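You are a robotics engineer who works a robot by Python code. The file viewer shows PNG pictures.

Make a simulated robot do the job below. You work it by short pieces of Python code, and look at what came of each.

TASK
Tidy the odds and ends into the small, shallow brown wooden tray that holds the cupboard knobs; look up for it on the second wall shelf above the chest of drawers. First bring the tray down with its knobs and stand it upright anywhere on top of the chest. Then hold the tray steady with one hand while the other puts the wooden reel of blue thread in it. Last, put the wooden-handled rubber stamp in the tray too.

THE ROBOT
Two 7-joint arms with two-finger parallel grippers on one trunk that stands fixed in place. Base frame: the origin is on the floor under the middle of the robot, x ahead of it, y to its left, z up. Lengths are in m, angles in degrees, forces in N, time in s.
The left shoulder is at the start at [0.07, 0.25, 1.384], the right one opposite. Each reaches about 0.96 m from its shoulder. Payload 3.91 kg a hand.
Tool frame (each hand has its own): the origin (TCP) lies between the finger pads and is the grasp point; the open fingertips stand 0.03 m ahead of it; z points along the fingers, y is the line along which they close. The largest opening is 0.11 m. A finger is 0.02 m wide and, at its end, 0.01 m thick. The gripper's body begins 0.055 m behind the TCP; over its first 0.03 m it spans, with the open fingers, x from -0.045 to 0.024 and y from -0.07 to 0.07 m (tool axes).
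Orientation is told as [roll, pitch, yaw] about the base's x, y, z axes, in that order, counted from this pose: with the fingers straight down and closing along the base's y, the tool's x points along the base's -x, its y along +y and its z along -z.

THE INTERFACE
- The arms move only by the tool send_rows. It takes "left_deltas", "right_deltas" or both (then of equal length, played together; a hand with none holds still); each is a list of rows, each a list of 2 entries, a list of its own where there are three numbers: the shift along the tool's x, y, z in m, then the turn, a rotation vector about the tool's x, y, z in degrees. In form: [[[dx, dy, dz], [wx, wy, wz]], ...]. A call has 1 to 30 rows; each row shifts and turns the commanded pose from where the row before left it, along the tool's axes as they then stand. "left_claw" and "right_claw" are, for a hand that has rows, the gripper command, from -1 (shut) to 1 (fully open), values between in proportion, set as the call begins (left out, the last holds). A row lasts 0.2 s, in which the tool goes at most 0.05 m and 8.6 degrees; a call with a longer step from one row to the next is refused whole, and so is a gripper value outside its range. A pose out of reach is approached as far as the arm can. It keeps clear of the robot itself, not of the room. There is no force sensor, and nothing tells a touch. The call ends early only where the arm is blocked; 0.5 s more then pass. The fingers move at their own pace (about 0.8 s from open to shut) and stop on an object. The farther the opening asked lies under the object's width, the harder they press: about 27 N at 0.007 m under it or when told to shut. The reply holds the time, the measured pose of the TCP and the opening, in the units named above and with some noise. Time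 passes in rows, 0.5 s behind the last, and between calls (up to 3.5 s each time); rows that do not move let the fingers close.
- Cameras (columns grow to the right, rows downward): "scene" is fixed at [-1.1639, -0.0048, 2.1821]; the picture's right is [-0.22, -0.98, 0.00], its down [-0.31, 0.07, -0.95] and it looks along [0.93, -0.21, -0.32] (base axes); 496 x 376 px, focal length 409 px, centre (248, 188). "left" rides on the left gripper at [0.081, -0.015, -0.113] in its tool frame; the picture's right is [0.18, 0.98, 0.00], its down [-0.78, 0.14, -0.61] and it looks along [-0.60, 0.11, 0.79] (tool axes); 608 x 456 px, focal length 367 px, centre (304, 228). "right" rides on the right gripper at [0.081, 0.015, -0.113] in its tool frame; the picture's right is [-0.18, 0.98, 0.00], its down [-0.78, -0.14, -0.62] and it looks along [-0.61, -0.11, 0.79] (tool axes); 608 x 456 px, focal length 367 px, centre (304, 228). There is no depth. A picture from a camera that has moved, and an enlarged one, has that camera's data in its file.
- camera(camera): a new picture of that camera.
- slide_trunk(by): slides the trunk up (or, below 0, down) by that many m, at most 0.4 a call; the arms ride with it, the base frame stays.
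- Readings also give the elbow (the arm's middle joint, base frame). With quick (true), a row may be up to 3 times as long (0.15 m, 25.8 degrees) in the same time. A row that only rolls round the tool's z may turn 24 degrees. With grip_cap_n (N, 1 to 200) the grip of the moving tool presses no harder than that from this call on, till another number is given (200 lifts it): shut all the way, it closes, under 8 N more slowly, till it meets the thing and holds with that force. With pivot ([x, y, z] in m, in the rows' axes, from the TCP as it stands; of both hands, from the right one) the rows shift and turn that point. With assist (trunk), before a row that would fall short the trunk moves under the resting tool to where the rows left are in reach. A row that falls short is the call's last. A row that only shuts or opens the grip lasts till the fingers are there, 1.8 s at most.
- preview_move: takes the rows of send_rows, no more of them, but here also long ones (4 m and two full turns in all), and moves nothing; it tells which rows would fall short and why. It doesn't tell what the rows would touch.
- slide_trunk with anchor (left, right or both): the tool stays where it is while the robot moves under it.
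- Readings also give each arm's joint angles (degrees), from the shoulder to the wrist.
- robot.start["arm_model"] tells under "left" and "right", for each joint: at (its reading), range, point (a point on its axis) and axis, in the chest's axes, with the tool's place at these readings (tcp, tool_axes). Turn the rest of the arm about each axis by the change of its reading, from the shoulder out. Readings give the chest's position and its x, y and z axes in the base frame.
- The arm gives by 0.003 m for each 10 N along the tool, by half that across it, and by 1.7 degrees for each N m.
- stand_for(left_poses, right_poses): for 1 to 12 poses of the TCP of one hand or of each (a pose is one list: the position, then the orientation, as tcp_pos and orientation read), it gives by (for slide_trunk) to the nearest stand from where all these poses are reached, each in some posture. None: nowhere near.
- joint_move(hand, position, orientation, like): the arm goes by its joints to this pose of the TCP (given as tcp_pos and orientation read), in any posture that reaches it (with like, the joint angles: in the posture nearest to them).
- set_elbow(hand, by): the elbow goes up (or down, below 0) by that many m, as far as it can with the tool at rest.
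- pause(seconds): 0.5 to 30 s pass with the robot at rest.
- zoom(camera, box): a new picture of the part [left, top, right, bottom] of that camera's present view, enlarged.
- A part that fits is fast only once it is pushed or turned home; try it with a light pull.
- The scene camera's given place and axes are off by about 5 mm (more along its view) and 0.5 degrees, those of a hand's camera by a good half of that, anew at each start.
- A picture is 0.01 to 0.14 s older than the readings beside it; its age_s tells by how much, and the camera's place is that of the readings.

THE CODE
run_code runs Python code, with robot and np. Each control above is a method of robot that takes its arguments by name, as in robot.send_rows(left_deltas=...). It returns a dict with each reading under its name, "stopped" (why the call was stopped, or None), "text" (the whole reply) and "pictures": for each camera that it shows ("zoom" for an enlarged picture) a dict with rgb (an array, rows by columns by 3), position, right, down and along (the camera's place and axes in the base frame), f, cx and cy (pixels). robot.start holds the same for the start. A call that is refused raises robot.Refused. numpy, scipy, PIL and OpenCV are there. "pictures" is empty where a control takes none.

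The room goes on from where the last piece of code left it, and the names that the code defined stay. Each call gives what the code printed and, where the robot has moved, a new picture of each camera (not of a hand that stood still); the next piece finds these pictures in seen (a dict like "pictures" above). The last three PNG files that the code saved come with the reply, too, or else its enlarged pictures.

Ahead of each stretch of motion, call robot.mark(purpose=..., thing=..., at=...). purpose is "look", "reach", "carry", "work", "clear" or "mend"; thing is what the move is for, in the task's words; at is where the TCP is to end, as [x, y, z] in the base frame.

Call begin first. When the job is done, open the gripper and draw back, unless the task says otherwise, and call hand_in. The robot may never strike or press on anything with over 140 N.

Request:
begin()

```text
The code runs in /workdir/runs/start0.
time: 0.0
left_tcp_pos: [0.359, 0.2506, 1.0281]
left_orientation: [0.0, -0.1, 0.0]
left_width: 0.1101
left_joint angles: [9.4, 44.1, -29.6, 135.6, 46.6, -111.5, 53.2]
left_elbow: [0.135, 0.5223, 1.0985]
right_tcp_pos: [0.5997, -0.2495, 1.3748]
right_orientation: [0.0, 0.1, 0.0]
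right_width: 0.1101
right_joint angles: [98.7, 43.6, -74.9, 93.7, -82.0, 110.5, -127.6]
right_elbow: [0.3684, -0.5142, 1.4348]
trunk travel left (down, up): [-0.819, 0.121]
chest position: [0.003, 0.0009, 1.3832]
chest axes: [[1.0, 0.0, -0.0032], [0.0, 1.0, 0.0], [0.0032, 0.0, 1.0]]
at 0 s; pictures: scene, right, left
```

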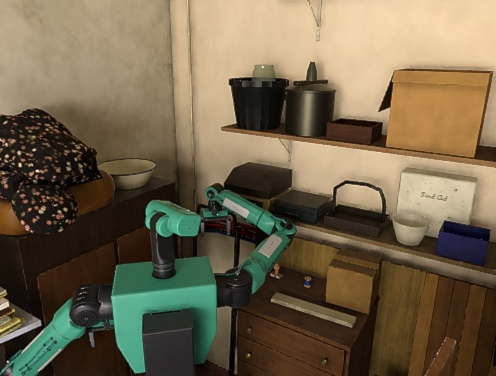

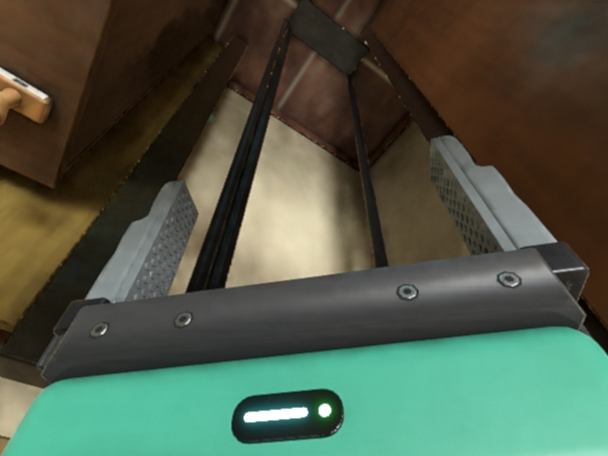

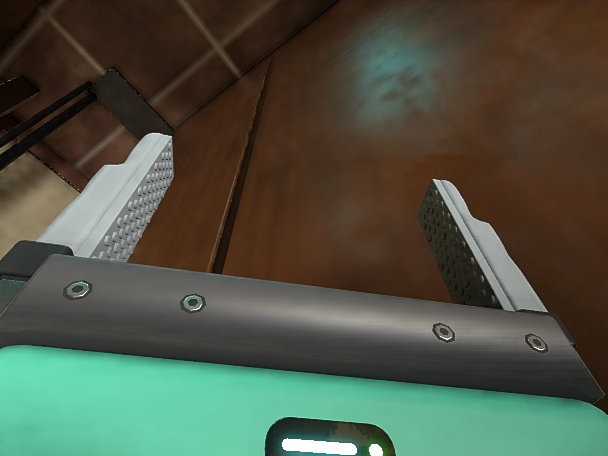

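```python
import json
from PIL import Image
print(robot.start.keys())
print(json.dumps(robot.start['arm_model'],default=lambda o: np.asarray(o).tolist())[:4000])
for k,v in robot.start['pictures'].items():
    print(k,{a:(b if a!='rgb' else b.shape) for a,b in v.items()})
z1=robot.zoom(camera='scene',box=[300,80,420,170])
z2=robot.zoom(camera='scene',box=[230,230,400,360])
z3=robot.zoom(camera='scene',box=[200,30,496,260])
print(z1['text'])
```

```text
dict_keys(['stopped', 'text', 'time', 'left_tcp_pos', 'left_orientation', 'left_width', 'left_joint angles', 'left_elbow', 'right_tcp_pos', 'right_orientation', 'right_width', 'right_joint angles', 'right_elbow', 'trunk travel left (down, up)', 'chest position', 'chest axes', 'pictures', 'arm_model'])
{"left": {"at": [9.39, 44.08, -29.63, 135.55, 46.62, -111.5, 53.23], "range": [[-66.0, 170.0], [-23.0, 147.0], [-147.0, 147.0], [2.0, 144.0], [-164.0, 164.0], [-115.0, 115.0], [-172.0, 172.0]], "point": [[0.0656, 0.1744, 0.0005], [0.0656, 0.25, 0.0005], [0.0799, 0.3335, -0.0845], [0.1317, 0.5212, -0.2867], [0.2121, 0.4376, -0.2557], [0.3517, 0.2501, -0.1627], [0.352, 0.2501, -0.2177]], "axis": [[0.0, -1.0, 0.0], [0.9861, 0.0, 0.1662], [-0.1194, -0.6956, 0.7084], [-0.387, -0.6245, -0.6784], [-0.555, 0.7453, -0.3695], [-0.801, -0.5987, -0.0045], [-0.0055, -0.0001, 1.0]], "slides": [false, false, false, false, false, false, false], "tcp": [0.3528, 0.2501, -0.3527], "tool_axes": [[-1.0, -0.0001, -0.0055], [-0.0001, 1.0, 0.0001], [0.0055, 0.0001, -1.0]]}, "right": {"at": [98.73, 43.59, -74.9, 93.66, -81.95, 110.46, -127.61], "range": [[-66.0, 170.0], [-23.0, 147.0], [-147.0, 147.0], [2.0, 144.0], [-164.0, 164.0], [-115.0, 115.0], [-172.0, 172.0]], "point": [[0.0656, -0.1744, 0.0005], [0.0656, -0.25, 0.0005], [0.1515, -0.3327, 0.014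], [0.3642, -0.5118, 0.0527], [0.4468, -0.4368, 0.0971], [0.5902, -0.2501, 0.1858], [0.5905, -0.2501, 0.1308]], "axis": [[0.0, -1.0, 0.0], [0.155, 0.0, -0.9879], [0.7156, -0.6895, 0.1123], [-0.3271, -0.1887, 0.926], [0.5703, 0.7419, 0.3526], [-0.7919, 0.6106, -0.0041], [0.0052, 0.0, -1.0]], "slides": [false, false, false, false, false, false, false], "tcp": [0.5912, -0.2501, -0.0042], "tool_axes": [[-1.0, 0.0005, -0.0052], [0.0005, 1.0, 0.0], [0.0052, 0.0, -1.0]]}}
scene {'position': array([-1.1639, -0.0048,  2.1821]), 'right': array([-0.2169, -0.9762,  0.    ]), 'down': array([-0.312 ,  0.0693, -0.9475]), 'along': array([ 0.925 , -0.2055, -0.3196]), 'f': 408.9, 'cx': 248.0, 'cy': 188.0, 'age_s': 0.105, 'rgb': (376, 496, 3)}
right {'position': array([ 0.5198, -0.2367,  1.4869]), 'right': array([ 1.796e-01,  9.837e-01, -2.000e-04]), 'down': array([ 0.7757, -0.1415,  0.6149]), 'along': array([ 0.6049, -0.1106, -0.7886]), 'f': 366.6, 'cx': 304.0, 'cy': 228.0, 'age_s': 0.1, 'rgb': (456, 608, 3)}
left {'position': array([0.2776, 0.2358, 1.1414]), 'right': array([-1.777e-01,  9.841e-01,  1.000e-04]), 'down': array([0.7754, 0.14  , 0.6158]), 'along': array([ 0.606 ,  0.1095, -0.7879]), 'f': 366.6, 'cx': 304.0, 'cy': 228.0, 'age_s': 0.09, 'rgb': (456, 608, 3)}
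4.13 times; it has an f, cx and cy of its own
at 0 s; pictures: 002_zoom.png, 003_zoom.png, 004_zoom.png
```

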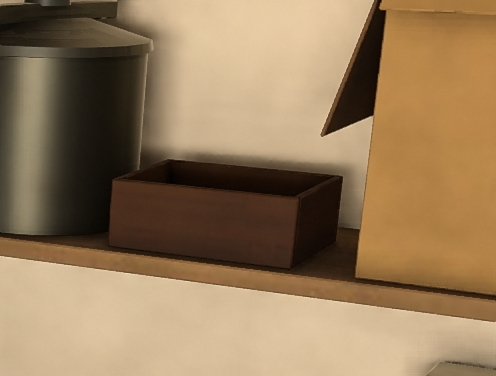

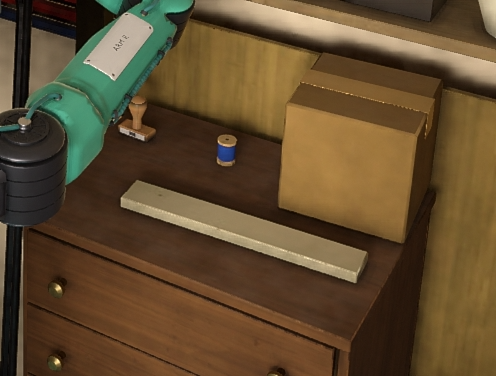

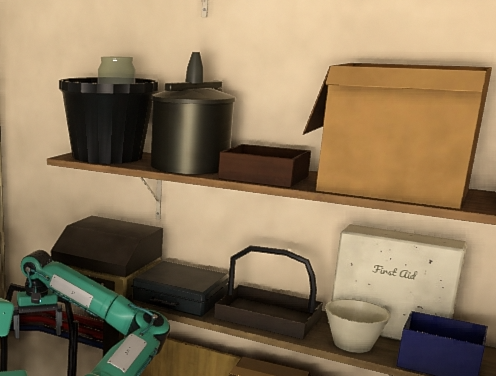

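```python
import cv2
def ray(p,u,v):
    d=np.array(p['along'])+np.array(p['right'])*(u-p['cx'])/p['f']+np.array(p['down'])*(v-p['cy'])/p['f']
    return np.array(p['position']),d/np.linalg.norm(d)
def tri(*rays):
    A=np.zeros((3,3));b=np.zeros(3)
    for o,d in rays:
        M=np.eye(3)-np.outer(d,d);A+=M;b+=M@o
    x=np.linalg.solve(A,b)
    return x,[float(np.linalg.norm(np.cross(x-o,d))) for o,d in rays]
def onz(p,u,v,z):
    o,d=ray(p,u,v);return o+d*(z-o[2])/d[2]
def proj(p,X):
    d=np.array(X)-p['position'];z=d@p['along']
    return np.array([p['cx']+p['f']*(d@p['right'])/z,p['cy']+p['f']*(d@p['down'])/z])
Z1=z1['pictures']['zoom'];Z2=z2['pictures']['zoom'];Z3=z3['pictures']['zoom']
S0=robot.start['pictures']['scene'];R0=robot.start['pictures']['right'];L0=robot.start['pictures']['left']
Z4=robot.zoom(camera='scene',box=[255,245,335,305])['pictures']['zoom']
Z5=robot.zoom(camera='right',box=[0,30,160,150])['pictures']['zoom']
Z6=robot.zoom(camera='scene',box=[315,100,395,160])['pictures']['zoom']
for Z in (Z1,Z2,Z3,Z4,Z5,Z6): print(Z['f'],Z['cx'],Z['cy'],Z['rgb'].shape)
```

```text
1690.2 -214.9 448.4 (376, 496, 3)
1182.7 54.2 -121.5 (376, 496, 3)
668.5 90.6 258.3 (376, 496, 3)
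2535.2 -43.4 -351.4 (376, 496, 3)
1393.0 1155.2 752.4 (456, 608, 3)
2535.2 -415.4 547.6 (376, 496, 3)
at 0 s; pictures: 005_zoom.png, 006_zoom.png, 007_zoom.png
```

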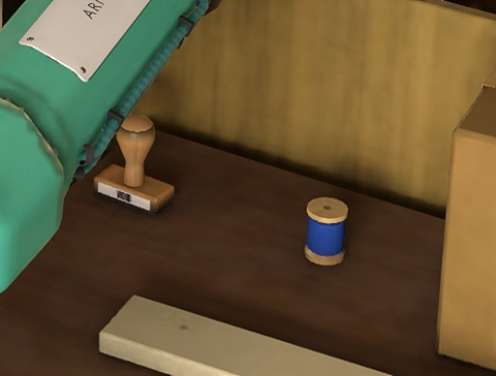

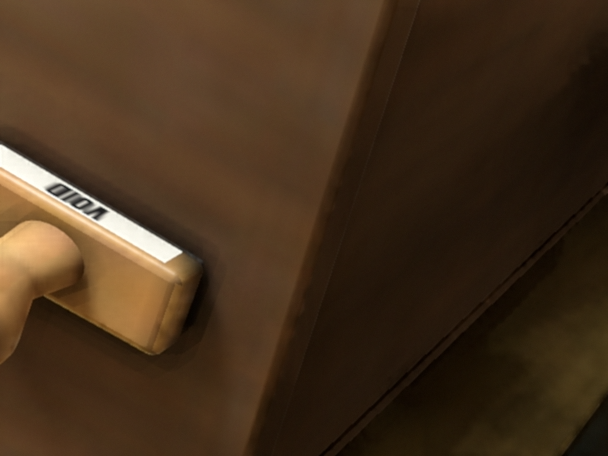

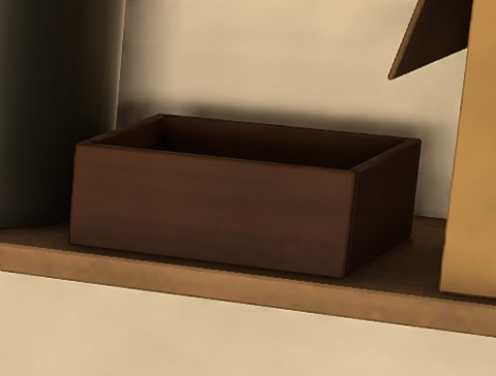

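```python
print('stamp front-left top',tri(ray(Z4,95,179),ray(Z5,186,254)))
print('stamp back-left top',tri(ray(Z4,113,164),ray(Z5,155,350)))
print('VOID',tri(ray(Z4,124,196),ray(Z5,76,202)))
print('neck',tri(ray(Z4,134,181),ray(Z5,52,254)))
# wall direction from horizontal lines
def linedir(p,a,b):
    n=np.cross(ray(p,*a)[1],ray(p,*b)[1]); d=np.cross(n,[0,0,1.]); d/=np.linalg.norm(d); return d,np.degrees(np.arctan2(d[1],d[0]))
print('shelf front',linedir(Z3,(47,160),(496,217)))
print('shelf front z1',linedir(Z1,(0,238),(496,301)))
print('chest front',linedir(Z2,(28,230),(350,340)))
print('chest right',linedir(Z2,(350,340),(436,190)))
print('tray front bottom',linedir(Z6,(70,243),(343,277)))
print('tray front top',linedir(Z6,(76,144),(356,171)))
print('tray right top',linedir(Z6,(356,171),(421,139)))
print('tray right bot',linedir(Z6,(343,277),(411,236)))
```

```text
stamp front-left top (array([ 0.59507736, -0.51306186,  1.10920871]), [0.0019766151780789025, 0.0019766151780788504])
stamp back-left top (array([ 0.61708711, -0.53563665,  1.10919048]), [0.0035375286037132893, 0.003537528603713245])
VOID (array([ 0.57788082, -0.53484672,  1.10288987]), [0.004734392605468309, 0.004734392605468176])
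neck (array([ 0.58792684, -0.54558981,  1.10923988]), [0.004153328313178494, 0.004153328313178798])
shelf front (array([ 0.72582677,  0.68787753, -0.        ]), np.float64(43.462330741701365))
shelf front z1 (array([ 0.7290054 ,  0.68450794, -0.        ]), np.float64(43.19692180243412))
chest front (array([ 0.66705987,  0.74500411, -0.        ]), np.float64(48.159452316613304))
chest right (array([-0.7092299 ,  0.70497726,  0.        ]), np.float64(135.17229275239222))
tray front bottom (array([ 0.72823165,  0.68533106, -0.        ]), np.float64(43.261648883982375))
tray front top (array([ 0.7080779 ,  0.70613433, -0.        ]), np.float64(44.921257965292696))
tray right top (array([-0.69947484,  0.71465723,  0.        ]), np.float64(134.38488515105735))
tray right bot (array([-0.70239335,  0.711789  ,  0.        ]), np.float64(134.61933962731015))
at 0 s; pictures: none, as the robot has not moved
```

```python
A=np.array([1,1,0])/2**.5;N=np.array([1,-1,0])/2**.5;UP=np.array([0,0,1.])
def st(X): X=np.array(X);return np.round([X@A,X@N,X[2]],4)
def W(s,t,z): return s*A+t*N+z*UP
def ont(p,u,v,t):
    o,d=ray(p,u,v);return o+d*(t-o@N)/(d@N)
zc=1.09
for n,p,uv in [('front-left',Z2,(26,229)),('front-right',Z2,(350,340)),('back-right',Z2,(436,190)),('back edge',Z4,(160,130)),('back edge',Z4,(440,214)),('reel bottom',Z4,(324,258)),('stamp bot fr',Z4,(155,215)),('stamp bot br',Z4,(174,197)),('box fl',Z2,(279,208)),('box fr',Z2,(404,243)),('stick fl',Z2,(121,208)),('stick fr',Z2,(358,283)),('stick br',Z2,(366,263))]:
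    print(n,st(onz(p,*uv,zc)),onz(p,*uv,zc).round(3))
for n,uv in [('left edge',(385,0)),('left edge',(250,455))]: print(n,st(onz(Z5,*uv,zc)))
for n,uv in [('stick top bl',(134,296)),('stick top fl',(99,335))]: print(n,st(onz(Z4,*uv,zc+.015)))
for t in (0.65,0.7,0.75,0.8):
    print('t',t)
    for n,p,uv in [('tray fl bot',Z6,(70,243)),('tray fr bot',Z6,(343,277)),('tray fl top',Z6,(76,144)),('tray fr top',Z6,(356,171)),('shelf2 left',Z3,(47,159)),('shelf1',Z3,(215,332))]:
        print('  ',n,st(ont(p,*uv,t)))
Z7=robot.zoom(camera='scene',box=[200,140,400,290])['pictures']['zoom']
Z8=robot.zoom(camera='scene',box=[300,140,496,290])['pictures']['zoom']
Z9=robot.zoom(camera='scene',box=[160,0,400,180])['pictures']['zoom']
```

```text
front-left [0.0431 0.4658 1.09  ] [ 0.36  -0.299  1.09 ]
front-right [-0.4607  0.4929  1.09  ] [ 0.023 -0.674  1.09 ]
back-right [-0.4595  0.9106  1.09  ] [ 0.319 -0.969  1.09 ]
back edge [0.0667 0.9103 1.09  ] [ 0.691 -0.597  1.09 ]
back edge [-0.1895  0.9116  1.09  ] [ 0.511 -0.779  1.09 ]
reel bottom [-0.1375  0.8013  1.09  ] [ 0.469 -0.664  1.09 ]
stamp bot fr [0.0049 0.7861 1.09  ] [ 0.559 -0.552  1.09 ]
stamp bot br [0.0049 0.8191 1.09  ] [ 0.583 -0.576  1.09 ]
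box fl [-0.2639  0.7268  1.09  ] [ 0.327 -0.7    1.09 ]
box fr [-0.4579  0.743   1.09  ] [ 0.202 -0.849  1.09 ]
stick fl [-0.0529  0.5925  1.09  ] [ 0.382 -0.456  1.09 ]
stick fr [-0.4305  0.6143  1.09  ] [ 0.13  -0.739  1.09 ]
stick br [-0.4252  0.6651  1.09  ] [ 0.17  -0.771  1.09 ]
left edge [0.0771 0.7014 1.09  ]
left edge [0.079  0.8529 1.09  ]
stick top bl [-0.0478  0.6537  1.105 ]
stick top fl [-0.0507  0.5948  1.105 ]
t 0.65
   tray fl bot [-0.248   0.65    1.8585]
   tray fr bot [-0.4181  0.65    1.8574]
   tray fl top [-0.2479  0.65    1.92  ]
   tray fr top [-0.4196  0.65    1.92  ]
   shelf2 left [0.2502 0.65   1.8553]
   shelf1 [-0.2639  0.65    1.4654]
t 0.7
   tray fl bot [-0.2283  0.7     1.8475]
   tray fr bot [-0.4042  0.7     1.8463]
   tray fl top [-0.2282  0.7     1.9111]
   tray fr top [-0.4058  0.7     1.9111]
   shelf2 left [0.2868 0.7    1.8442]
   shelf1 [-0.2447  0.7     1.441 ]
t 0.75
   tray fl bot [-0.2086  0.75    1.8365]
   tray fr bot [-0.3903  0.75    1.8353]
   tray fl top [-0.2085  0.75    1.9022]
   tray fr top [-0.392   0.75    1.9022]
   shelf2 left [0.3234 0.75   1.8331]
   shelf1 [-0.2256  0.75    1.4167]
t 0.8
   tray fl bot [-0.1889  0.8     1.8255]
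   tray fr bot [-0.3764  0.8     1.8243]
   tray fl top [-0.1888  0.8     1.8933]
   tray fr top [-0.3781  0.8     1.8932]
   shelf2 left [0.3601 0.8    1.822 ]
   shelf1 [-0.2065  0.8     1.3923]
at 0 s; pictures: 008_zoom.png, 009_zoom.png, 010_zoom.png
```

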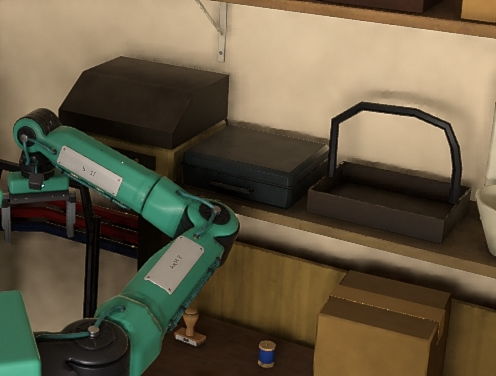

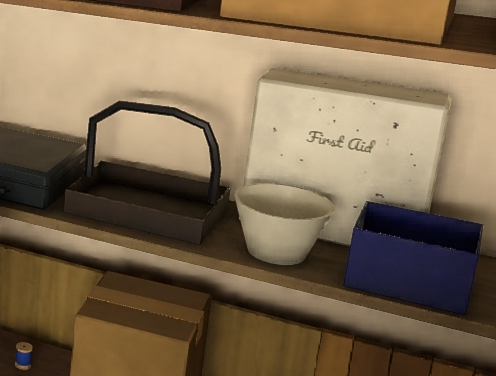

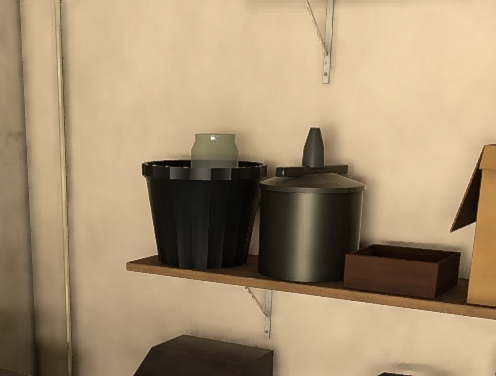

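```python
Za=robot.zoom(camera='scene',box=[225,280,325,356])['pictures']['zoom']
Zb=robot.zoom(camera='scene',box=[160,170,290,270])['pictures']['zoom']
Zc=robot.zoom(camera='scene',box=[290,240,400,376])['pictures']['zoom']
```

```text
at 0 s; pictures: 011_zoom.png, 012_zoom.png, 013_zoom.png
```

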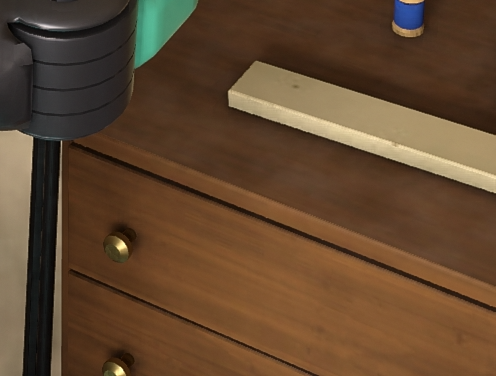

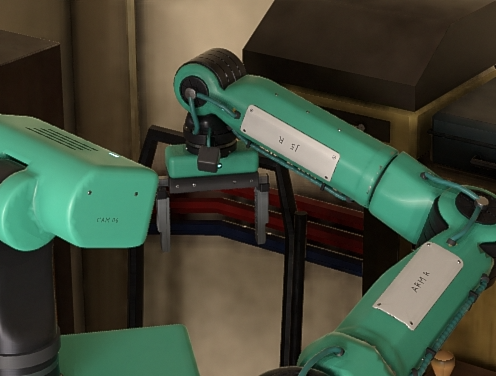

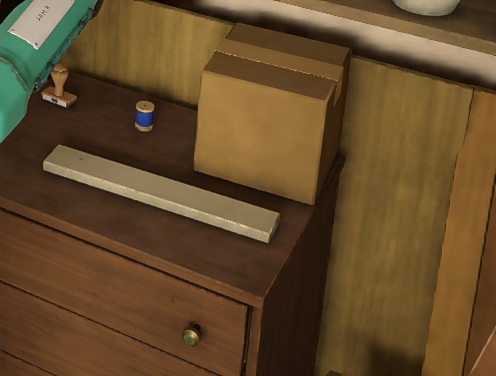

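```python
from scipy.spatial.transform import Rotation as Rot, Slerp
from scipy.optimize import least_squares
AM=robot.start['arm_model']
R00=np.array([[-1,0,0],[0,1,0],[0,0,-1.]])
def o2R(o): return Rot.from_euler('xyz',o,degrees=True).as_matrix()@R00
def R2o(R): return Rot.from_matrix(R@R00.T).as_euler('xyz',degrees=True)
def fk(h,q,cp,cA=None):
    m=AM[h];R=np.eye(3);p=np.zeros(3);pts=[]
    cA=np.eye(3) if cA is None else np.array(cA).T
    for i in range(7):
        a=np.array(m['axis'][i],float);a/=np.linalg.norm(a);P=np.array(m['point'][i])
        pts.append(R@P+p)
        Ri=Rot.from_rotvec(a*np.radians(q[i]-m['at'][i])).as_matrix()
        p=p+R@(P-Ri@P);R=R@Ri
    T=R@np.array(m['tcp'])+p;Rt=R@np.array(m['tool_axes']).T
    return cA@T+cp,cA@Rt,np.array(pts)@cA.T+cp
s0=robot.start
for h in('left','right'):
    T,Rt,pts=fk(h,s0[h+'_joint angles'],np.array(s0['chest position']),s0['chest axes']);print(h,T,R2o(Rt),pts[3]); print([st(p) for p in pts])
print('cupboard base',st(onz(L0,175,130,0)),st(onz(L0,340,0,0)))
print('stand base',[st(onz(L0,*uv,0)) for uv in [(110,68),(172,130),(92,88)]],[st(onz(R0,*uv,0)) for uv in [(303,0),(368,48),(350,75),(287,22)]])
print('wall floor',[st(onz(R0,*uv,0)) for uv in [(228,88),(360,168),(412,120)]])
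print('chest front',[st(onz(Za,*uv,zc)) for uv in [(90,135),(300,208),(496,280)]],[st(onz(Zc,*uv,zc)) for uv in [(0,196),(264,298),(345,158)]])
print('stick',[st(onz(Za,*uv,zc)) for uv in [(229,106),(496,193)]],[st(onz(Zc,*uv,zc)) for uv in [(43,169),(270,243),(279,226)]])
for tf in (0.68,0.72,0.76):
    fr=ont(Z6,356,171,tf);fl=ont(Z6,76,144,tf)
    print(tf,st(fl),st(fr),st(onz(Z6,421,139,fr[2])),st(onz(Z6,160,114,fr[2])))
    zs=ont(Z6,343,277,tf)[2]
    print('  shelf z',zs,'front edge',st(onz(Z6,0,243,zs)),st(onz(Z6,496,306,zs)),'back edge',st(onz(Z6,430,218,zs)),'box fl',st(onz(Z6,441,293,zs)))
    print('  pot',[st(onz(Z9,*uv,zs)) for uv in [(259,270),(305,283)]])
```

```text
left [0.35478746 0.25110637 1.02973782] [ 0.01372745 -0.20877478 -0.02629414] [0.13382131 0.52220925 1.09619048]
[array([ 0.1725, -0.0754,  1.3835]), array([ 0.2259, -0.1289,  1.3835]), array([ 0.2949, -0.178 ,  1.2985]), array([ 0.4639, -0.2746,  1.0962]), array([ 0.4616, -0.1586,  1.127 ]), array([0.4279, 0.0728, 1.2197]), array([0.428 , 0.0729, 1.1647])]
right [ 0.5940634  -0.24935664  1.37680383] [-0.07168835 -0.10486078 -0.02891592] [ 0.36735026 -0.51095289  1.4345712 ]
[array([-0.0742,  0.1712,  1.3835]), array([-0.1276,  0.2246,  1.3835]), array([-0.1254,  0.3439,  1.3967]), array([-0.1015,  0.6211,  1.4346]), array([0.01  , 0.6265, 1.4787]), array([0.2437, 0.596 , 1.5668]), array([0.2437, 0.5961, 1.5118])]
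cupboard base [0.5215 0.6527 0.    ] [0.5184 0.0208 0.    ]
stand base [array([0.2784, 0.6665, 0.    ]), array([0.5159, 0.6608, 0.    ]), array([0.2838, 0.7598, 0.    ])] [array([0.287 , 0.6671, 0.    ]), array([0.5723, 0.6552, 0.    ]), array([0.578 , 0.7681, 0.    ]), array([0.278, 0.755, 0.   ])]
wall floor [array([0.2114, 1.0814, 0.    ]), array([ 0.872 ,  1.0582, -0.    ]), array([0.9051, 0.7609, 0.    ])]
chest front [array([0.0327, 0.4891, 1.09  ]), array([-0.1764,  0.4978,  1.09  ]), array([-0.3539,  0.5007,  1.09  ])] [array([-0.0275,  0.4957,  1.09  ]), array([-0.4629,  0.4927,  1.09  ]), array([-0.4632,  0.8987,  1.09  ])]
stick [array([-0.0513,  0.596 ,  1.09  ]), array([-0.3101,  0.6073,  1.09  ])] [array([-0.049 ,  0.5973,  1.09  ]), array([-0.4303,  0.6138,  1.09  ]), array([-0.4285,  0.6606,  1.09  ])]
0.68 [-0.236   0.68    1.9147] [-0.4113  0.68    1.9146] [-0.4128  0.815   1.9146] [-0.2379  0.8226  1.9146]
  shelf z 1.8507673944140395 front edge [-0.1965  0.6615  1.8508] [-0.5059  0.6515  1.8508] back edge [-0.4051  0.89    1.8508] box fl [-0.4706  0.6682  1.8508]
  pot [array([-0.0176,  0.7527,  1.8508]), array([-0.1561,  0.6802,  1.8508])]
0.72 [-0.2203  0.72    1.9076] [-0.4003  0.72    1.9075] [-0.4018  0.8586  1.9075] [-0.2222  0.8664  1.9075]
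  shelf z 1.8419295455182945 front edge [-0.1797  0.701   1.8419] [-0.4973  0.6907  1.8419] back edge [-0.3939  0.9356  1.8419] box fl [-0.4611  0.7079  1.8419]
  pot [array([0.004 , 0.7947, 1.8419]), array([-0.1382,  0.7202,  1.8419])]
0.76 [-0.2046  0.76    1.9004] [-0.3892  0.76    1.9004] [-0.3907  0.9022  1.9004] [-0.2065  0.9102  1.9004]
  shelf z 1.8330916966225494 front edge [-0.1629  0.7405  1.8331] [-0.4888  0.73    1.8331] back edge [-0.3826  0.9812  1.8331] box fl [-0.4516  0.7475  1.8331]
  pot [array([0.0256, 0.8366, 1.8331]), array([-0.1203,  0.7602,  1.8331])]
at 0 s; pictures: none, as the robot has not moved
```

```python
def toolR(az,pitch,roll=0):
    # az: heading of fingers (deg, base), pitch: down from horizontal; roll 0: camera on top
    a=np.radians(az);p=np.radians(pitch);hd=np.array([np.cos(a),np.sin(a),0])
    z=hd*np.cos(p)-UP*np.sin(p);x=UP*np.cos(p)+hd*np.sin(p);y=np.cross(z,x)
    return np.c_[x,y,z]@Rot.from_euler('z',roll,degrees=True).as_matrix()
def ik(h,P,R,cp,q0,w=1e-4):
    rg=np.array(AM[h]['range'],float);q0=np.clip(np.array(q0,float),rg[:,0]+.01,rg[:,1]-.01)
    def f(q):
        T,Rt,_=fk(h,q,cp)
        return np.r_[(T-P)*10,Rot.from_matrix(Rt@R.T).as_rotvec()*2,(q-q0)*w]
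    r=least_squares(f,q0,bounds=(rg[:,0],rg[:,1]),max_nfev=60)
    return r.x,np.linalg.norm(r.fun[:6])
rng=np.random.default_rng(0)
def allik(h,P,R,cp,n=25):
    rg=np.array(AM[h]['range'],float);out=[]
    for i in range(n):
        q,e=ik(h,P,R,cp,rng.uniform(rg[:,0],rg[:,1]),w=1e-5)
        if e<5e-3: out.append(q)
    out.sort(key=lambda q:(q[5]>0,q[2]))
    for q in out: print(q.round(0),'elbow',st(fk(h,q,cp)[2][3]).round(2))
    return out
cpH=np.array([0.006,0,1.50])
print('grasp');g=allik('right',W(-0.39,0.80,1.87),toolR(-45,30),cpH)
print('place');g2=allik('right',W(-0.1,0.68,1.14),toolR(-45,30),np.array([0.006,0,1.38]))
print(robot.stand_for(right_poses=[list(W(-0.39,0.80,1.87))+list(R2o(toolR(-45,30)))])['text'])
print(robot.stand_for(right_poses=[list(W(-0.39,0.80,1.87))+list(R2o(toolR(-45,45)))])['text'])
print(robot.stand_for(right_poses=[list(W(-0.3,0.74,1.88))+list(R2o(toolR(-45,90,90)))])['text'])
```

```text
grasp
[ 125.   66.  -21.   65.   14. -112.  164.] elbow [-0.29  0.57  1.61]
[ 124.   65.  -18.   65.   11. -113.  163.] elbow [-0.28  0.58  1.62]
[  32.  117.   14.   65.   80.  -84. -170.] elbow [-0.44  0.42  1.67]
[ 125.   42.   21.   65.  -36. -107.  137.] elbow [-0.15  0.58  1.68]
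[ 128.   36.   29.   65.  -48. -103.  132.] elbow [-0.13  0.57  1.71]
[  25.  110.   33.   65.   68.  -92. -172.] elbow [-0.42  0.46  1.64]
[ 170.   76.  -94.   65. -132.  103.    1.] elbow [-0.38  0.51  1.62]
[ 25. 147. -34.  65. -44.  53.  -0.] elbow [-0.37  0.3   1.81]
[ 129.   69.  -31.   65. -159.  111.  -12.] elbow [-0.31  0.56  1.61]
[  30.  114.   22.   65. -106.   88.    9.] elbow [-0.43  0.44  1.66]
[126.  39.  25.  65. 138. 105. -46.] elbow [-0.14  0.58  1.7 ]
[127.  38.  26.  65. 136. 104. -46.] elbow [-0.14  0.57  1.7 ]
[  27.  111.   29.   65. -110.   91.    8.] elbow [-0.43  0.45  1.65]
[  23.  109.   37.   65. -114.   93.    7.] elbow [-0.42  0.46  1.64]
[132.  31.  37.  65. 122.  98. -52.] elbow [-0.11  0.55  1.74]
[  21.  109.   40.   65. -116.   94.    7.] elbow [-0.42  0.47  1.64]
[140.  24.  50.  65. 106.  88. -56.] elbow [-0.09  0.51  1.78]
[142.  22.  54.  65. 101.  85. -57.] elbow [-0.09  0.5   1.8 ]
[152.  17.  69.  65.  83.  73. -58.] elbow [-0.1   0.44  1.84]
[  -3.  104.   77.   65. -130.  101.    2.] elbow [-0.39  0.51  1.62]
place
[  69.   98. -102.  136.    5.  -76.  -70.] elbow [-0.43  0.48  1.39]
[ 15. 101. -52. 136.   5. -76. -61.] elbow [-0.41  0.51  1.44]
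[-16. 111. -29. 136.   6. -74. -46.] elbow [-0.36  0.53  1.5 ]
[  9. -10.  47. 136.  -5. -75. 169.] elbow [-0.03  0.24  0.99]
[ 10. -10.  48. 136.  -5. -75. 168.] elbow [-0.03  0.24  0.99]
[123.  12. 147. 136.   3. -68.  25.] elbow [0.04 0.53 1.58]
by: 0.1
by: 0.1
by: None
at 0 s; pictures: scene
```

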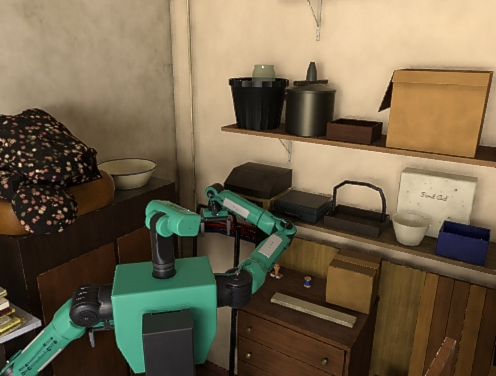

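```python
print(proj(S0,s0['left_elbow']),proj(S0,s0['left_tcp_pos']))
Zd=robot.zoom(camera='scene',box=[0,200,200,376])['pictures']['zoom']
def ons(p,u,v,s):
    o,d=ray(p,u,v);return o+d*(s-o@A)/(d@A)
print('corner',st(ont(S0,171,60,1.06)),st(ont(S0,171,60,0.95)))
for uv in [(175,184),(18,242),(22,290)]: print(uv,st(ons(S0,*uv,0.52)))
for uv in [(42,322),(10,303),(0,348)]: print(uv,[st(onz(S0,*uv,z)) for z in(0.8,1.0,1.2)])
```

```text
[ 21.80646721 374.90677061] [110.60176655 338.75098764]
corner [0.9059 1.06   2.1269] [0.8046 0.95   2.1301]
(175, 184) [0.52   0.6187 1.55  ]
(18, 242) [ 0.52   -0.1724  1.5588]
(22, 290) [ 0.52   -0.1908  1.3792]
(42, 322) [array([1.0985, 0.1467, 0.8   ]), array([0.8199, 0.0069, 1.    ]), array([ 0.5414, -0.133 ,  1.2   ])]
(10, 303) [array([1.4176, 0.1497, 0.8   ]), array([1.0928, 0.0095, 1.    ]), array([ 0.7681, -0.1308,  1.2   ])]
(0, 348) [array([ 1.0821, -0.0824,  0.8   ]), array([ 0.8059, -0.1891,  1.    ]), array([ 0.5298, -0.2957,  1.2   ])]
at 0 s; pictures: 018_zoom.png
```

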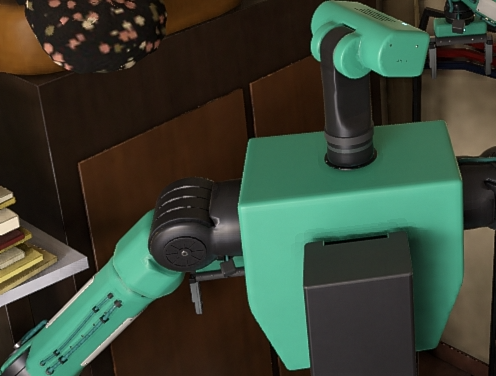

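```python
Ze=robot.zoom(camera='scene',box=[0,280,100,376])['pictures']['zoom']
Zf=robot.zoom(camera='scene',box=[0,190,130,330])['pictures']['zoom']
im=np.clip((Ze['rgb']/255.)**0.55*255,0,255).astype(np.uint8);Image.fromarray(im).resize((im.shape[1]*2,im.shape[0]*2),Image.BICUBIC).save('a.png')
im=np.clip((Zf['rgb']/255.)**0.55*255,0,255).astype(np.uint8);Image.fromarray(im).resize((im.shape[1]*2,im.shape[0]*2),Image.BICUBIC).save('b.png')
im=np.clip((L0['rgb']/255.)**0.6*255,0,255).astype(np.uint8);Image.fromarray(im).save('c.png')
print(Ze['rgb'].shape,Zf['rgb'].shape)
```

```text
(376, 496, 3) (376, 496, 3)
at 0 s; pictures: a.png, b.png, c.png
```

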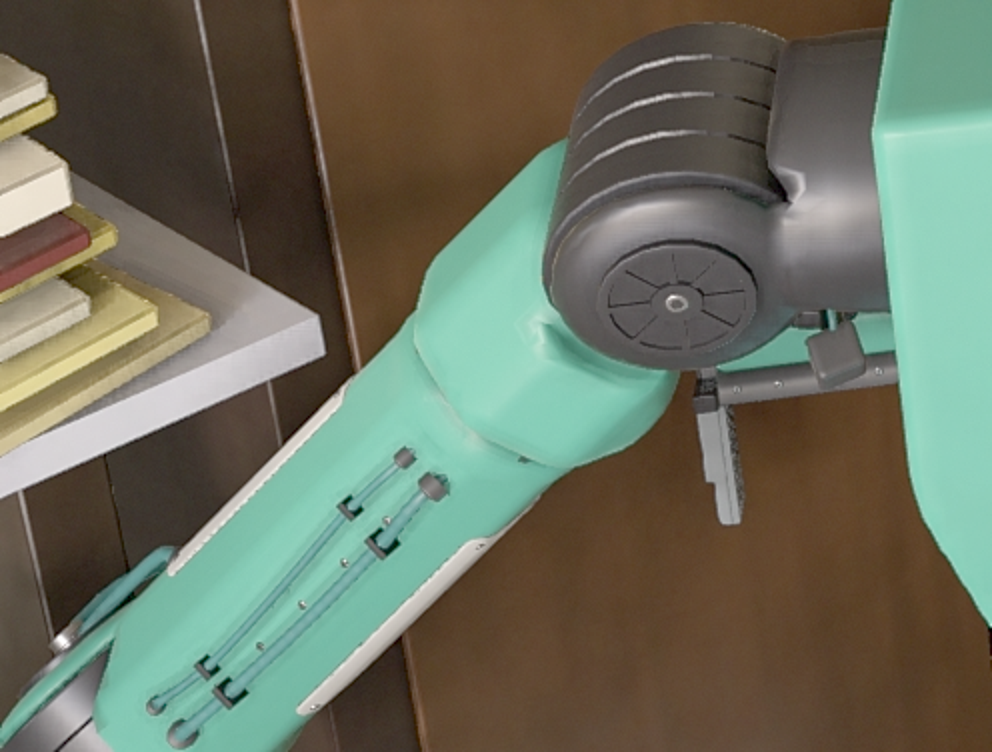

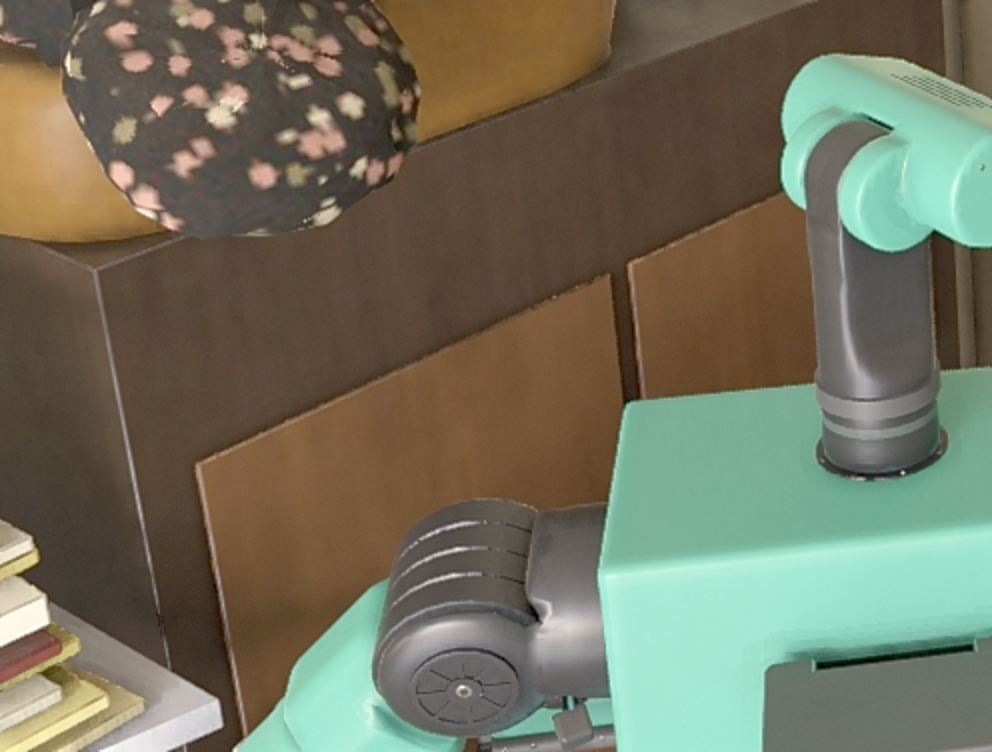

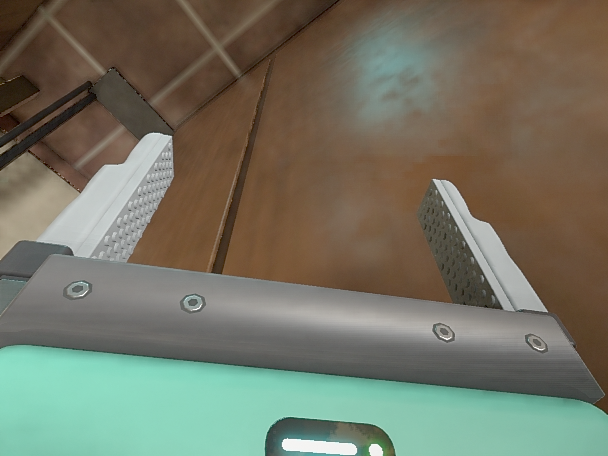

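```python
n=np.cross(ray(L0,270,60)[1],ray(L0,216,270)[1]);o=L0['position']
oo,d=ray(Zf,310,135);X=oo+d*((o-oo)@n)/(d@n);print('door gap top',st(X))
sd=X@A
print('cupboard TL corner',st(ons(Zf,49,134,sd+0.01)),'door TL',st(ons(Zf,98,232,sd)))
oo,d=ray(Ze,160,158)
for z in np.arange(1.15,1.56,0.05):
    c=onz(Ze,160,158,z);print('board top z',round(z,2),'corner',st(c),'front',st(onz(Ze,0,228,z)),'side',st(onz(Ze,38,88,z)),'under',st(ons(Ze,162,176,c@A)))
pv=robot.preview_move(left_deltas=[[[0,0,0.05],[0,0,0]]]);print(pv)
```

```text
door gap top [0.5035 0.2137 1.4113]
cupboard TL corner [ 0.5135 -0.1735  1.5688] door TL [ 0.5035 -0.141   1.4141]
board top z 1.15 corner [ 0.6249 -0.0942  1.15  ] front [ 0.6536 -0.2403  1.15  ] side [ 0.8543 -0.0942  1.15  ] under [ 0.6249 -0.0956  1.1289]
board top z 1.2 corner [ 0.5546 -0.1293  1.2   ] front [ 0.5819 -0.2684  1.2   ] side [ 0.7729 -0.1293  1.2   ] under [ 0.5546 -0.1307  1.1799]
board top z 1.25 corner [ 0.4843 -0.1645  1.25  ] front [ 0.5102 -0.2964  1.25  ] side [ 0.6915 -0.1645  1.25  ] under [ 0.4843 -0.1658  1.2309]
board top z 1.3 corner [ 0.414  -0.1996  1.3   ] front [ 0.4385 -0.3245  1.3   ] side [ 0.6101 -0.1996  1.3   ] under [ 0.414  -0.2008  1.282 ]
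board top z 1.35 corner [ 0.3437 -0.2347  1.35  ] front [ 0.3668 -0.3526  1.35  ] side [ 0.5286 -0.2348  1.35  ] under [ 0.3437 -0.2359  1.333 ]
board top z 1.4 corner [ 0.2734 -0.2699  1.4   ] front [ 0.2951 -0.3806  1.4   ] side [ 0.4472 -0.2699  1.4   ] under [ 0.2734 -0.271   1.384 ]
board top z 1.45 corner [ 0.2031 -0.305   1.45  ] front [ 0.2234 -0.4087  1.45  ] side [ 0.3658 -0.305   1.45  ] under [ 0.2031 -0.3061  1.435 ]
board top z 1.5 corner [ 0.1328 -0.3402  1.5   ] front [ 0.1517 -0.4368  1.5   ] side [ 0.2844 -0.3402  1.5   ] under [ 0.1328 -0.3411  1.486 ]
board top z 1.55 corner [ 0.0624 -0.3753  1.55  ] front [ 0.08   -0.4648  1.55  ] side [ 0.203  -0.3753  1.55  ] under [ 0.0624 -0.3762  1.5371]
{'stopped': None, 'text': 'every row is in reach', 'every row is in reach': '', 'pictures': {}}
at 0 s; pictures: scene
```

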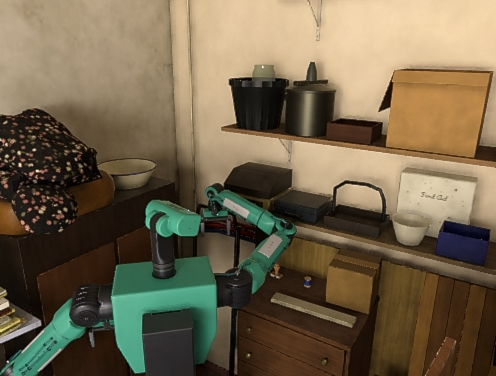

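```python
cp0=np.array([0.006,0,1.3832])
print('steady az-135 p50');_=allik('left',W(0.04,0.52,1.14),toolR(-135,50),cp0,n=20)
print('steady az-45 p45');_=allik('left',W(0.08,0.56,1.14),toolR(-45,45),cp0,n=14)
print('wait');_=allik('left',W(0.22,0.40,1.25),toolR(-100,20),cp0,n=20)
```

```text
steady az-135 p50
[ 78. -17. -92.  69. 112. -62. 122.] elbow [0.39 0.23 1.31]
[ 71. -17. -84.  69. 101. -70. 125.] elbow [0.38 0.22 1.26]
[ 53. -22. -62.  69.  75. -88. 124.] elbow [0.32 0.2  1.17]
[ 53. -22. -62.  69.  74. -89. 124.] elbow [0.32 0.2  1.17]
[ 52. -23. -61.  69.  73. -90. 124.] elbow [0.31 0.2  1.17]
[ 83. -17. -98.  69. -60.  58. -60.] elbow [0.39 0.24 1.34]
[ 82. -17. -97.  69. -61.  59. -59.] elbow [0.39 0.23 1.33]
[ 82. -17. -96.  69. -62.  59. -59.] elbow [0.39 0.23 1.33]
[ 78. -17. -92.  69. -69.  63. -57.] elbow [0.39 0.23 1.3 ]
[ 72. -17. -85.  69. -77.  68. -55.] elbow [0.39 0.22 1.27]
[ 70. -17. -83.  69. -80.  70. -55.] elbow [0.38 0.22 1.26]
steady az-45 p45
[  99.  -22. -113.   88.   49.  -52.  -89.] elbow [0.36 0.25 1.44]
[  75.  -16.  -95.   88.   35.  -69. -111.] elbow [0.39 0.23 1.29]
[  72.  -16.  -92.   88.   33.  -71. -114.] elbow [0.39 0.22 1.27]
[  74.  -16.  -94.   88. -146.   69.   68.] elbow [0.39 0.22 1.28]
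[  65.  -16.  -87.   88. -152.   74.   60.] elbow [0.38 0.21 1.23]
[  53.  -18.  -77.   88. -162.   79.   47.] elbow [0.34 0.19 1.16]
wait
[ 129.   -1. -147.  114.  -93.  -44.   21.] elbow [0.44 0.11 1.63]
[ 108.   20. -122.  114. -135.  -15.   47.] elbow [0.57 0.05 1.5 ]
[ 78.  27. -88. 114. 110. -25. 147.] elbow [0.6  0.01 1.31]
[  20.  -23.  -17.  114.   56. -107.  137.] elbow [0.22 0.09 1.05]
[ 111.   18. -125.  114.   55.   17. -141.] elbow [0.56 0.05 1.51]
[ 108.   20. -121.  114.   43.   14. -132.] elbow [0.57 0.05 1.49]
[ 107.   21. -121.  114.   41.   14. -130.] elbow [0.57 0.04 1.49]
[ 83.  27. -93. 114. -63.  21. -38.] elbow [0.6  0.01 1.34]
[ 82.  27. -92. 114. -65.  22. -36.] elbow [0.6  0.01 1.33]
[ 63.  25. -71. 114. -84.  39. -27.] elbow [0.57 0.   1.22]
[ 55.  22. -62. 114. -89.  48. -26.] elbow [0.55 0.   1.18]
[ 52.  20. -59. 114. -91.  51. -26.] elbow [0.53 0.01 1.16]
[  31.   -0.  -33.  114. -107.   82.  -31.] elbow [0.38 0.04 1.05]
at 0 s; pictures: none, as the robot has not moved
```

```python
def stv(X): X=np.atleast_2d(X);return np.c_[X@A,X@N,X[:,2]]
def armspheres(h,q,cp):
    T,R,p=fk(h,q,cp);out=[]
    for a,b,r,nm in((p[1],p[3],0.06,'upper'),(p[3],p[5],0.055,'fore'),(p[5],T-R[:,2]*0.11,0.045,'wrist')):
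        for u in np.linspace(0,1,9): out.append((a+(b-a)*u,r,nm))
    sy=-1 if h=='left' else 1
    out.append((T+R@np.array([0.081,0.015*sy,-0.113]),0.03,'cam'))
    for y in(-1,1):
        out.append((T+R@np.array([0,0.06*y,0.022]),0.012,'tip'))
        for x in(-0.04,0.02):
            for z in(-0.06,-0.11): out.append((T+R@np.array([x,0.065*y,z]),0.01,'body'))
    return out
OB={'cupboard':[(0.50,0.9),(-0.175,0.63),(0,1.57)],'board':[(0.41,0.9),(-0.8,-0.175),(1.245,1.5)],'board2':[(0.33,0.9),(-0.8,-0.23),(1.33,1.55)],
    'chest':[(-0.465,0.08),(0.485,0.91),(0,1.09)],'shelf1':[(-1.2,0.35),(0.70,1.1),(1.36,1.68)],'shelf2':[(-1.2,0.38),(0.70,1.1),(1.79,1.85)],'cbox':[(-0.46,-0.26),(0.72,0.9),(1.09,1.3)]}
def clear(h,qs,cp,obs=None):
    res={}
    for i,q in enumerate(qs):
        sp=armspheres(h,q,cp if np.ndim(cp)==1 else cp[i]);P=stv(np.array([s[0] for s in sp]));r=np.array([s[1] for s in sp])
        for k,b in (obs or OB).items():
            b=np.array(b);d=np.linalg.norm(np.maximum(0,np.maximum(b[:,0]-P,P-b[:,1])),axis=1)-r;j=d.argmin()
            if k not in res or d[j]<res[k][0]: res[k]=(round(float(d[j]),3),i,sp[j][2])
    return {k:v for k,v in res.items() if v[0]<0.15}
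qL0=np.array(s0['left_joint angles']);qR0=np.array(s0['right_joint angles'])
PLw=W(0.22,0.37,1.20);RLw=toolR(-92,12)
for g in ([25,-10,-25,115,60,-90,140],[35,0,-35,115,75,-80,145]):
    q,e=ik('left',PLw,RLw,cp0,g);print(q.round(1),e,st(fk('left',q,cp0)[2][3]))
    qs=[qL0+(q-qL0)*u for u in np.linspace(0,1,11)]
    print(clear('left',qs,cp0));print(clear('left',qs[3:],cp0))
    for qq in qs[::2]:
        T,R,p=fk('left',qq,cp0);print('   ',st(T),st(p[5]),st(p[3]))
```

```text
[ 10.4  -8.3 -23.5 120.6  63.3 -84.6 136.7] 5.59406551384999e-06 [ 0.2452 -0.016   0.9991]
{'cupboard': (-0.011, 0, 'fore'), 'board': (-0.007, 0, 'upper'), 'board2': (0.014, 0, 'upper')}
{'cupboard': (0.031, 0, 'fore'), 'board': (0.038, 0, 'upper'), 'board2': (0.048, 0, 'upper')}
    [0.4307 0.0769 1.0309] [0.4297 0.0759 1.2209] [ 0.466  -0.2712  1.0966]
    [0.3842 0.145  1.0323] [0.4197 0.1087 1.2154] [ 0.4314 -0.2243  1.0533]
    [0.337  0.211  1.0513] [0.4071 0.1423 1.214 ] [ 0.3907 -0.1735  1.0211]
    [0.2921 0.2719 1.0871] [0.3921 0.1763 1.2173] [ 0.3451 -0.1207  1.0009]
    [0.2523 0.3255 1.1376] [0.3749 0.2102 1.2257] [ 0.2961 -0.0676  0.9935]
    [0.22 0.37 1.2 ] [0.3559 0.2432 1.2396] [ 0.2452 -0.016   0.9991]
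[ 17.3   4.7 -33.  120.6  69.7 -70.1 143.1] 7.746410748353185e-06 [ 0.3392 -0.0453  1.0077]
{'cupboard': (-0.011, 0, 'fore'), 'board': (-0.007, 0, 'upper'), 'board2': (0.014, 0, 'upper')}
{'cupboard': (0.013, 0, 'fore'), 'board': (0.024, 0, 'upper'), 'board2': (0.042, 0, 'upper')}
    [0.4307 0.0769 1.0309] [0.4297 0.0759 1.2209] [ 0.466  -0.2712  1.0966]
    [0.3875 0.1456 1.0327] [0.4219 0.107  1.2155] [ 0.4458 -0.2305  1.0646]
    [0.3422 0.2121 1.0522] [0.4107 0.14   1.2142] [ 0.4229 -0.1865  1.0394]
    [0.2976 0.2732 1.0883] [0.3959 0.1742 1.2174] [ 0.3973 -0.1401  1.0213]
    [0.2562 0.3264 1.1387] [0.3776 0.209  1.2257] [ 0.3693 -0.0926  1.0107]
    [0.22 0.37 1.2 ] [0.3559 0.2432 1.2396] [ 0.3392 -0.0453  1.0077]
at 0 s; pictures: none, as the robot has not moved
```

```python
q,e=ik('left',PLw,RLw,cp0,[14,-1,-28,120,66,-77,140]);print(q.round(1))
robot.mark(purpose='reach',thing='tray (left hand toward the chest, to steady it later)',at=PLw.round(3).tolist())
r=robot.joint_move(hand='left',position=PLw.tolist(),orientation=R2o(RLw).tolist(),like=q.tolist())
print(r['text']);last=r
```

```text
[ 13.7  -1.4 -28.3 120.6  66.8 -77.1 140.2]
time: 1.1
left_tcp_pos: [0.3702, 0.2191, 1.0291]
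left_orientation: [-5.7, -1.3, 4.2]
left_width: 0.1101
left_joint angles: [12.5, 43.0, -33.0, 134.7, 48.5, -106.2, 60.0]
left_elbow: [0.1538, 0.5151, 1.0932]
right_tcp_pos: [0.6003, -0.2491, 1.3752]
right_orientation: [0.0, 0.1, -0.1]
right_width: 0.1101
right_joint angles: [98.8, 43.5, -74.9, 93.5, -81.9, 110.5, -127.6]
right_elbow: [0.3637, -0.5112, 1.437]
trunk travel left (down, up): [-0.818, 0.122]
chest position: [0.0033, 0.0008, 1.3828]
chest axes: [[1.0, -0.0001, -0.0034], [0.0001, 1.0, 0.0], [0.0034, 0.0, 1.0]]
stopped (left hand): the arm was blocked; the commanded pose is now the measured one
at 1 s; pictures: scene, left
```

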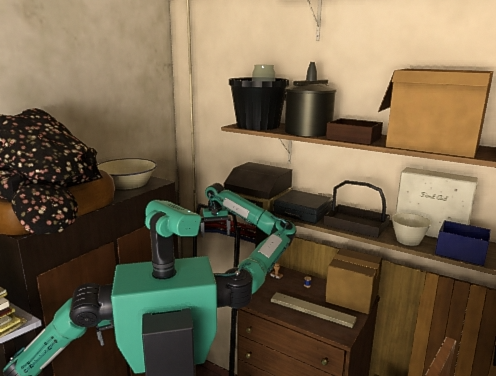

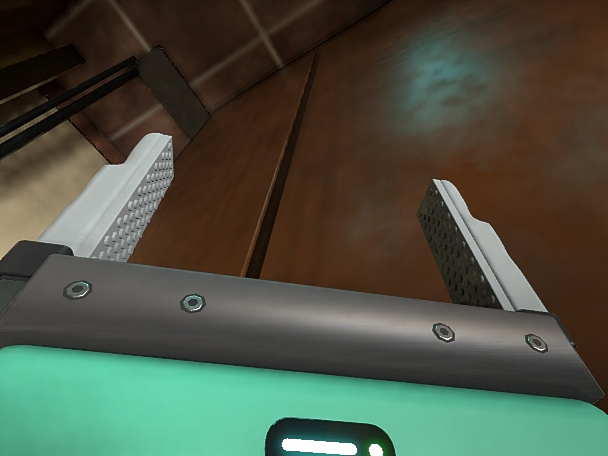

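```python
def state(r):
    return {h:(np.array(r[h+'_tcp_pos']),o2R(r[h+'_orientation']),np.array(r[h+'_joint angles'])) for h in('left','right')}
Zg=robot.zoom(camera='scene',box=[0,280,128,376])['pictures']['zoom']
im=np.clip((Zg['rgb']/255.)**0.55*255,0,255).astype(np.uint8);Image.fromarray(im).resize((im.shape[1]*2,im.shape[0]*2),Image.BICUBIC).save('a.png')
P,R,q=state(last)['left']
T,Rt,p=fk('left',q,cp0);print([st(x) for x in p])
qq=q.copy()
for k in range(8):
    g=qq.copy();g[1]-=14
    qq,e=ik('left',T,Rt,cp0,g,w=2e-4);p=fk('left',qq,cp0)[2];print(qq.round(0),p[3].round(3),st(p[3]),clear('left',[qq],cp0))
print('goal family')
qq=np.array([13.7,-1.4,-28.3,120.6,66.8,-77.1,140.2])
for k in range(8):
    g=qq.copy();g[0]+=8;g[2]-=8;g[5]+=8
    qq,e=ik('left',PLw,RLw,cp0,g,w=2e-4);p=fk('left',qq,cp0)[2];print(qq.round(0),st(p[3]),((q-qL0)/(qq-qL0)).round(3))
```

```text
[array([ 0.1739, -0.0727,  1.3837]), array([ 0.2274, -0.1261,  1.3837]), array([ 0.2989, -0.1704,  1.2981]), array([ 0.4729, -0.2553,  1.0948]), array([ 0.4665, -0.1397,  1.1265]), array([0.4244, 0.0897, 1.221 ]), array([0.422 , 0.0949, 1.1663])]
[  10.   40.  -30.  135.   47. -109.   57.] [0.145 0.5   1.08 ] [ 0.4563 -0.2514  1.0799] {'cupboard': (-0.004, 0, 'body'), 'board': (0.005, 0, 'upper'), 'board2': (0.025, 0, 'upper')}
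[   8.   37.  -27.  135.   44. -112.   55.] [0.136 0.484 1.065] [ 0.4381 -0.2461  1.0649] {'cupboard': (-0.004, 0, 'body'), 'board': (0.019, 0, 'upper'), 'board2': (0.031, 0, 'upper')}
[   6.   34.  -24.  135.   42. -114.   51.] [0.127 0.465 1.051] [ 0.4187 -0.2392  1.0505] {'cupboard': (-0.004, 0, 'body'), 'board': (0.031, 0, 'upper'), 'board2': (0.038, 0, 'upper')}
[   6.   33.  -23.  135.   41. -115.   51.] [0.125 0.46  1.047] [ 0.4131 -0.237   1.0466] {'cupboard': (-0.004, 0, 'body'), 'board': (0.035, 0, 'upper'), 'board2': (0.039, 0, 'upper')}
[   6.   33.  -23.  135.   41. -115.   51.] [0.125 0.46  1.047] [ 0.4131 -0.237   1.0466] {'cupboard': (-0.004, 0, 'body'), 'board': (0.035, 0, 'upper'), 'board2': (0.039, 0, 'upper')}
[   6.   33.  -23.  135.   41. -115.   51.] [0.125 0.46  1.047] [ 0.4131 -0.237   1.0466] {'cupboard': (-0.004, 0, 'body'), 'board': (0.035, 0, 'upper'), 'board2': (0.039, 0, 'upper')}
[   6.   33.  -23.  135.   41. -115.   51.] [0.125 0.46  1.047] [ 0.4131 -0.237   1.0466] {'cupboard': (-0.004, 0, 'body'), 'board': (0.035, 0, 'upper'), 'board2': (0.039, 0, 'upper')}
[   6.   33.  -23.  135.   41. -115.   51.] [0.125 0.46  1.047] [ 0.4131 -0.237   1.0466] {'cupboard': (-0.004, 0, 'body'), 'board': (0.035, 0, 'upper'), 'board2': (0.039, 0, 'upper')}
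goal family
[ 17.   4. -33. 121.  69. -71. 143.] [ 0.3353 -0.0443  1.0068] [0.408 0.028 1.153 0.06  0.083 0.13  0.076]
[ 21.  10. -37. 121.  72. -64. 145.] [ 0.3774 -0.054   1.0194] [0.271 0.032 0.436 0.06  0.075 0.112 0.074]
[ 25.  15. -43. 121.  74. -57. 148.] [ 0.4192 -0.0612  1.0381] [0.194 0.038 0.256 0.06  0.068 0.097 0.072]
[ 31.  20. -49. 121.  77. -50. 150.] [ 0.4592 -0.0655  1.0627] [0.146 0.045 0.175 0.06  0.063 0.086 0.07 ]
[ 37.  24. -56. 121.  79. -42. 152.] [ 0.4958 -0.0667  1.0925] [0.114 0.055 0.129 0.06  0.059 0.077 0.069]
[ 43.  28. -63. 121.  81. -35. 155.] [ 0.528  -0.0647  1.1262] [0.092 0.066 0.101 0.06  0.056 0.069 0.067]
[ 50.  30. -71. 121.  83. -28. 157.] [ 0.5549 -0.0598  1.1629] [0.076 0.079 0.082 0.06  0.053 0.063 0.066]
[ 58.  32. -79. 121.  84. -21. 159.] [ 0.5763 -0.0522  1.2014] [0.064 0.09  0.068 0.06  0.05  0.058 0.065]
at 1 s; pictures: a.png
```

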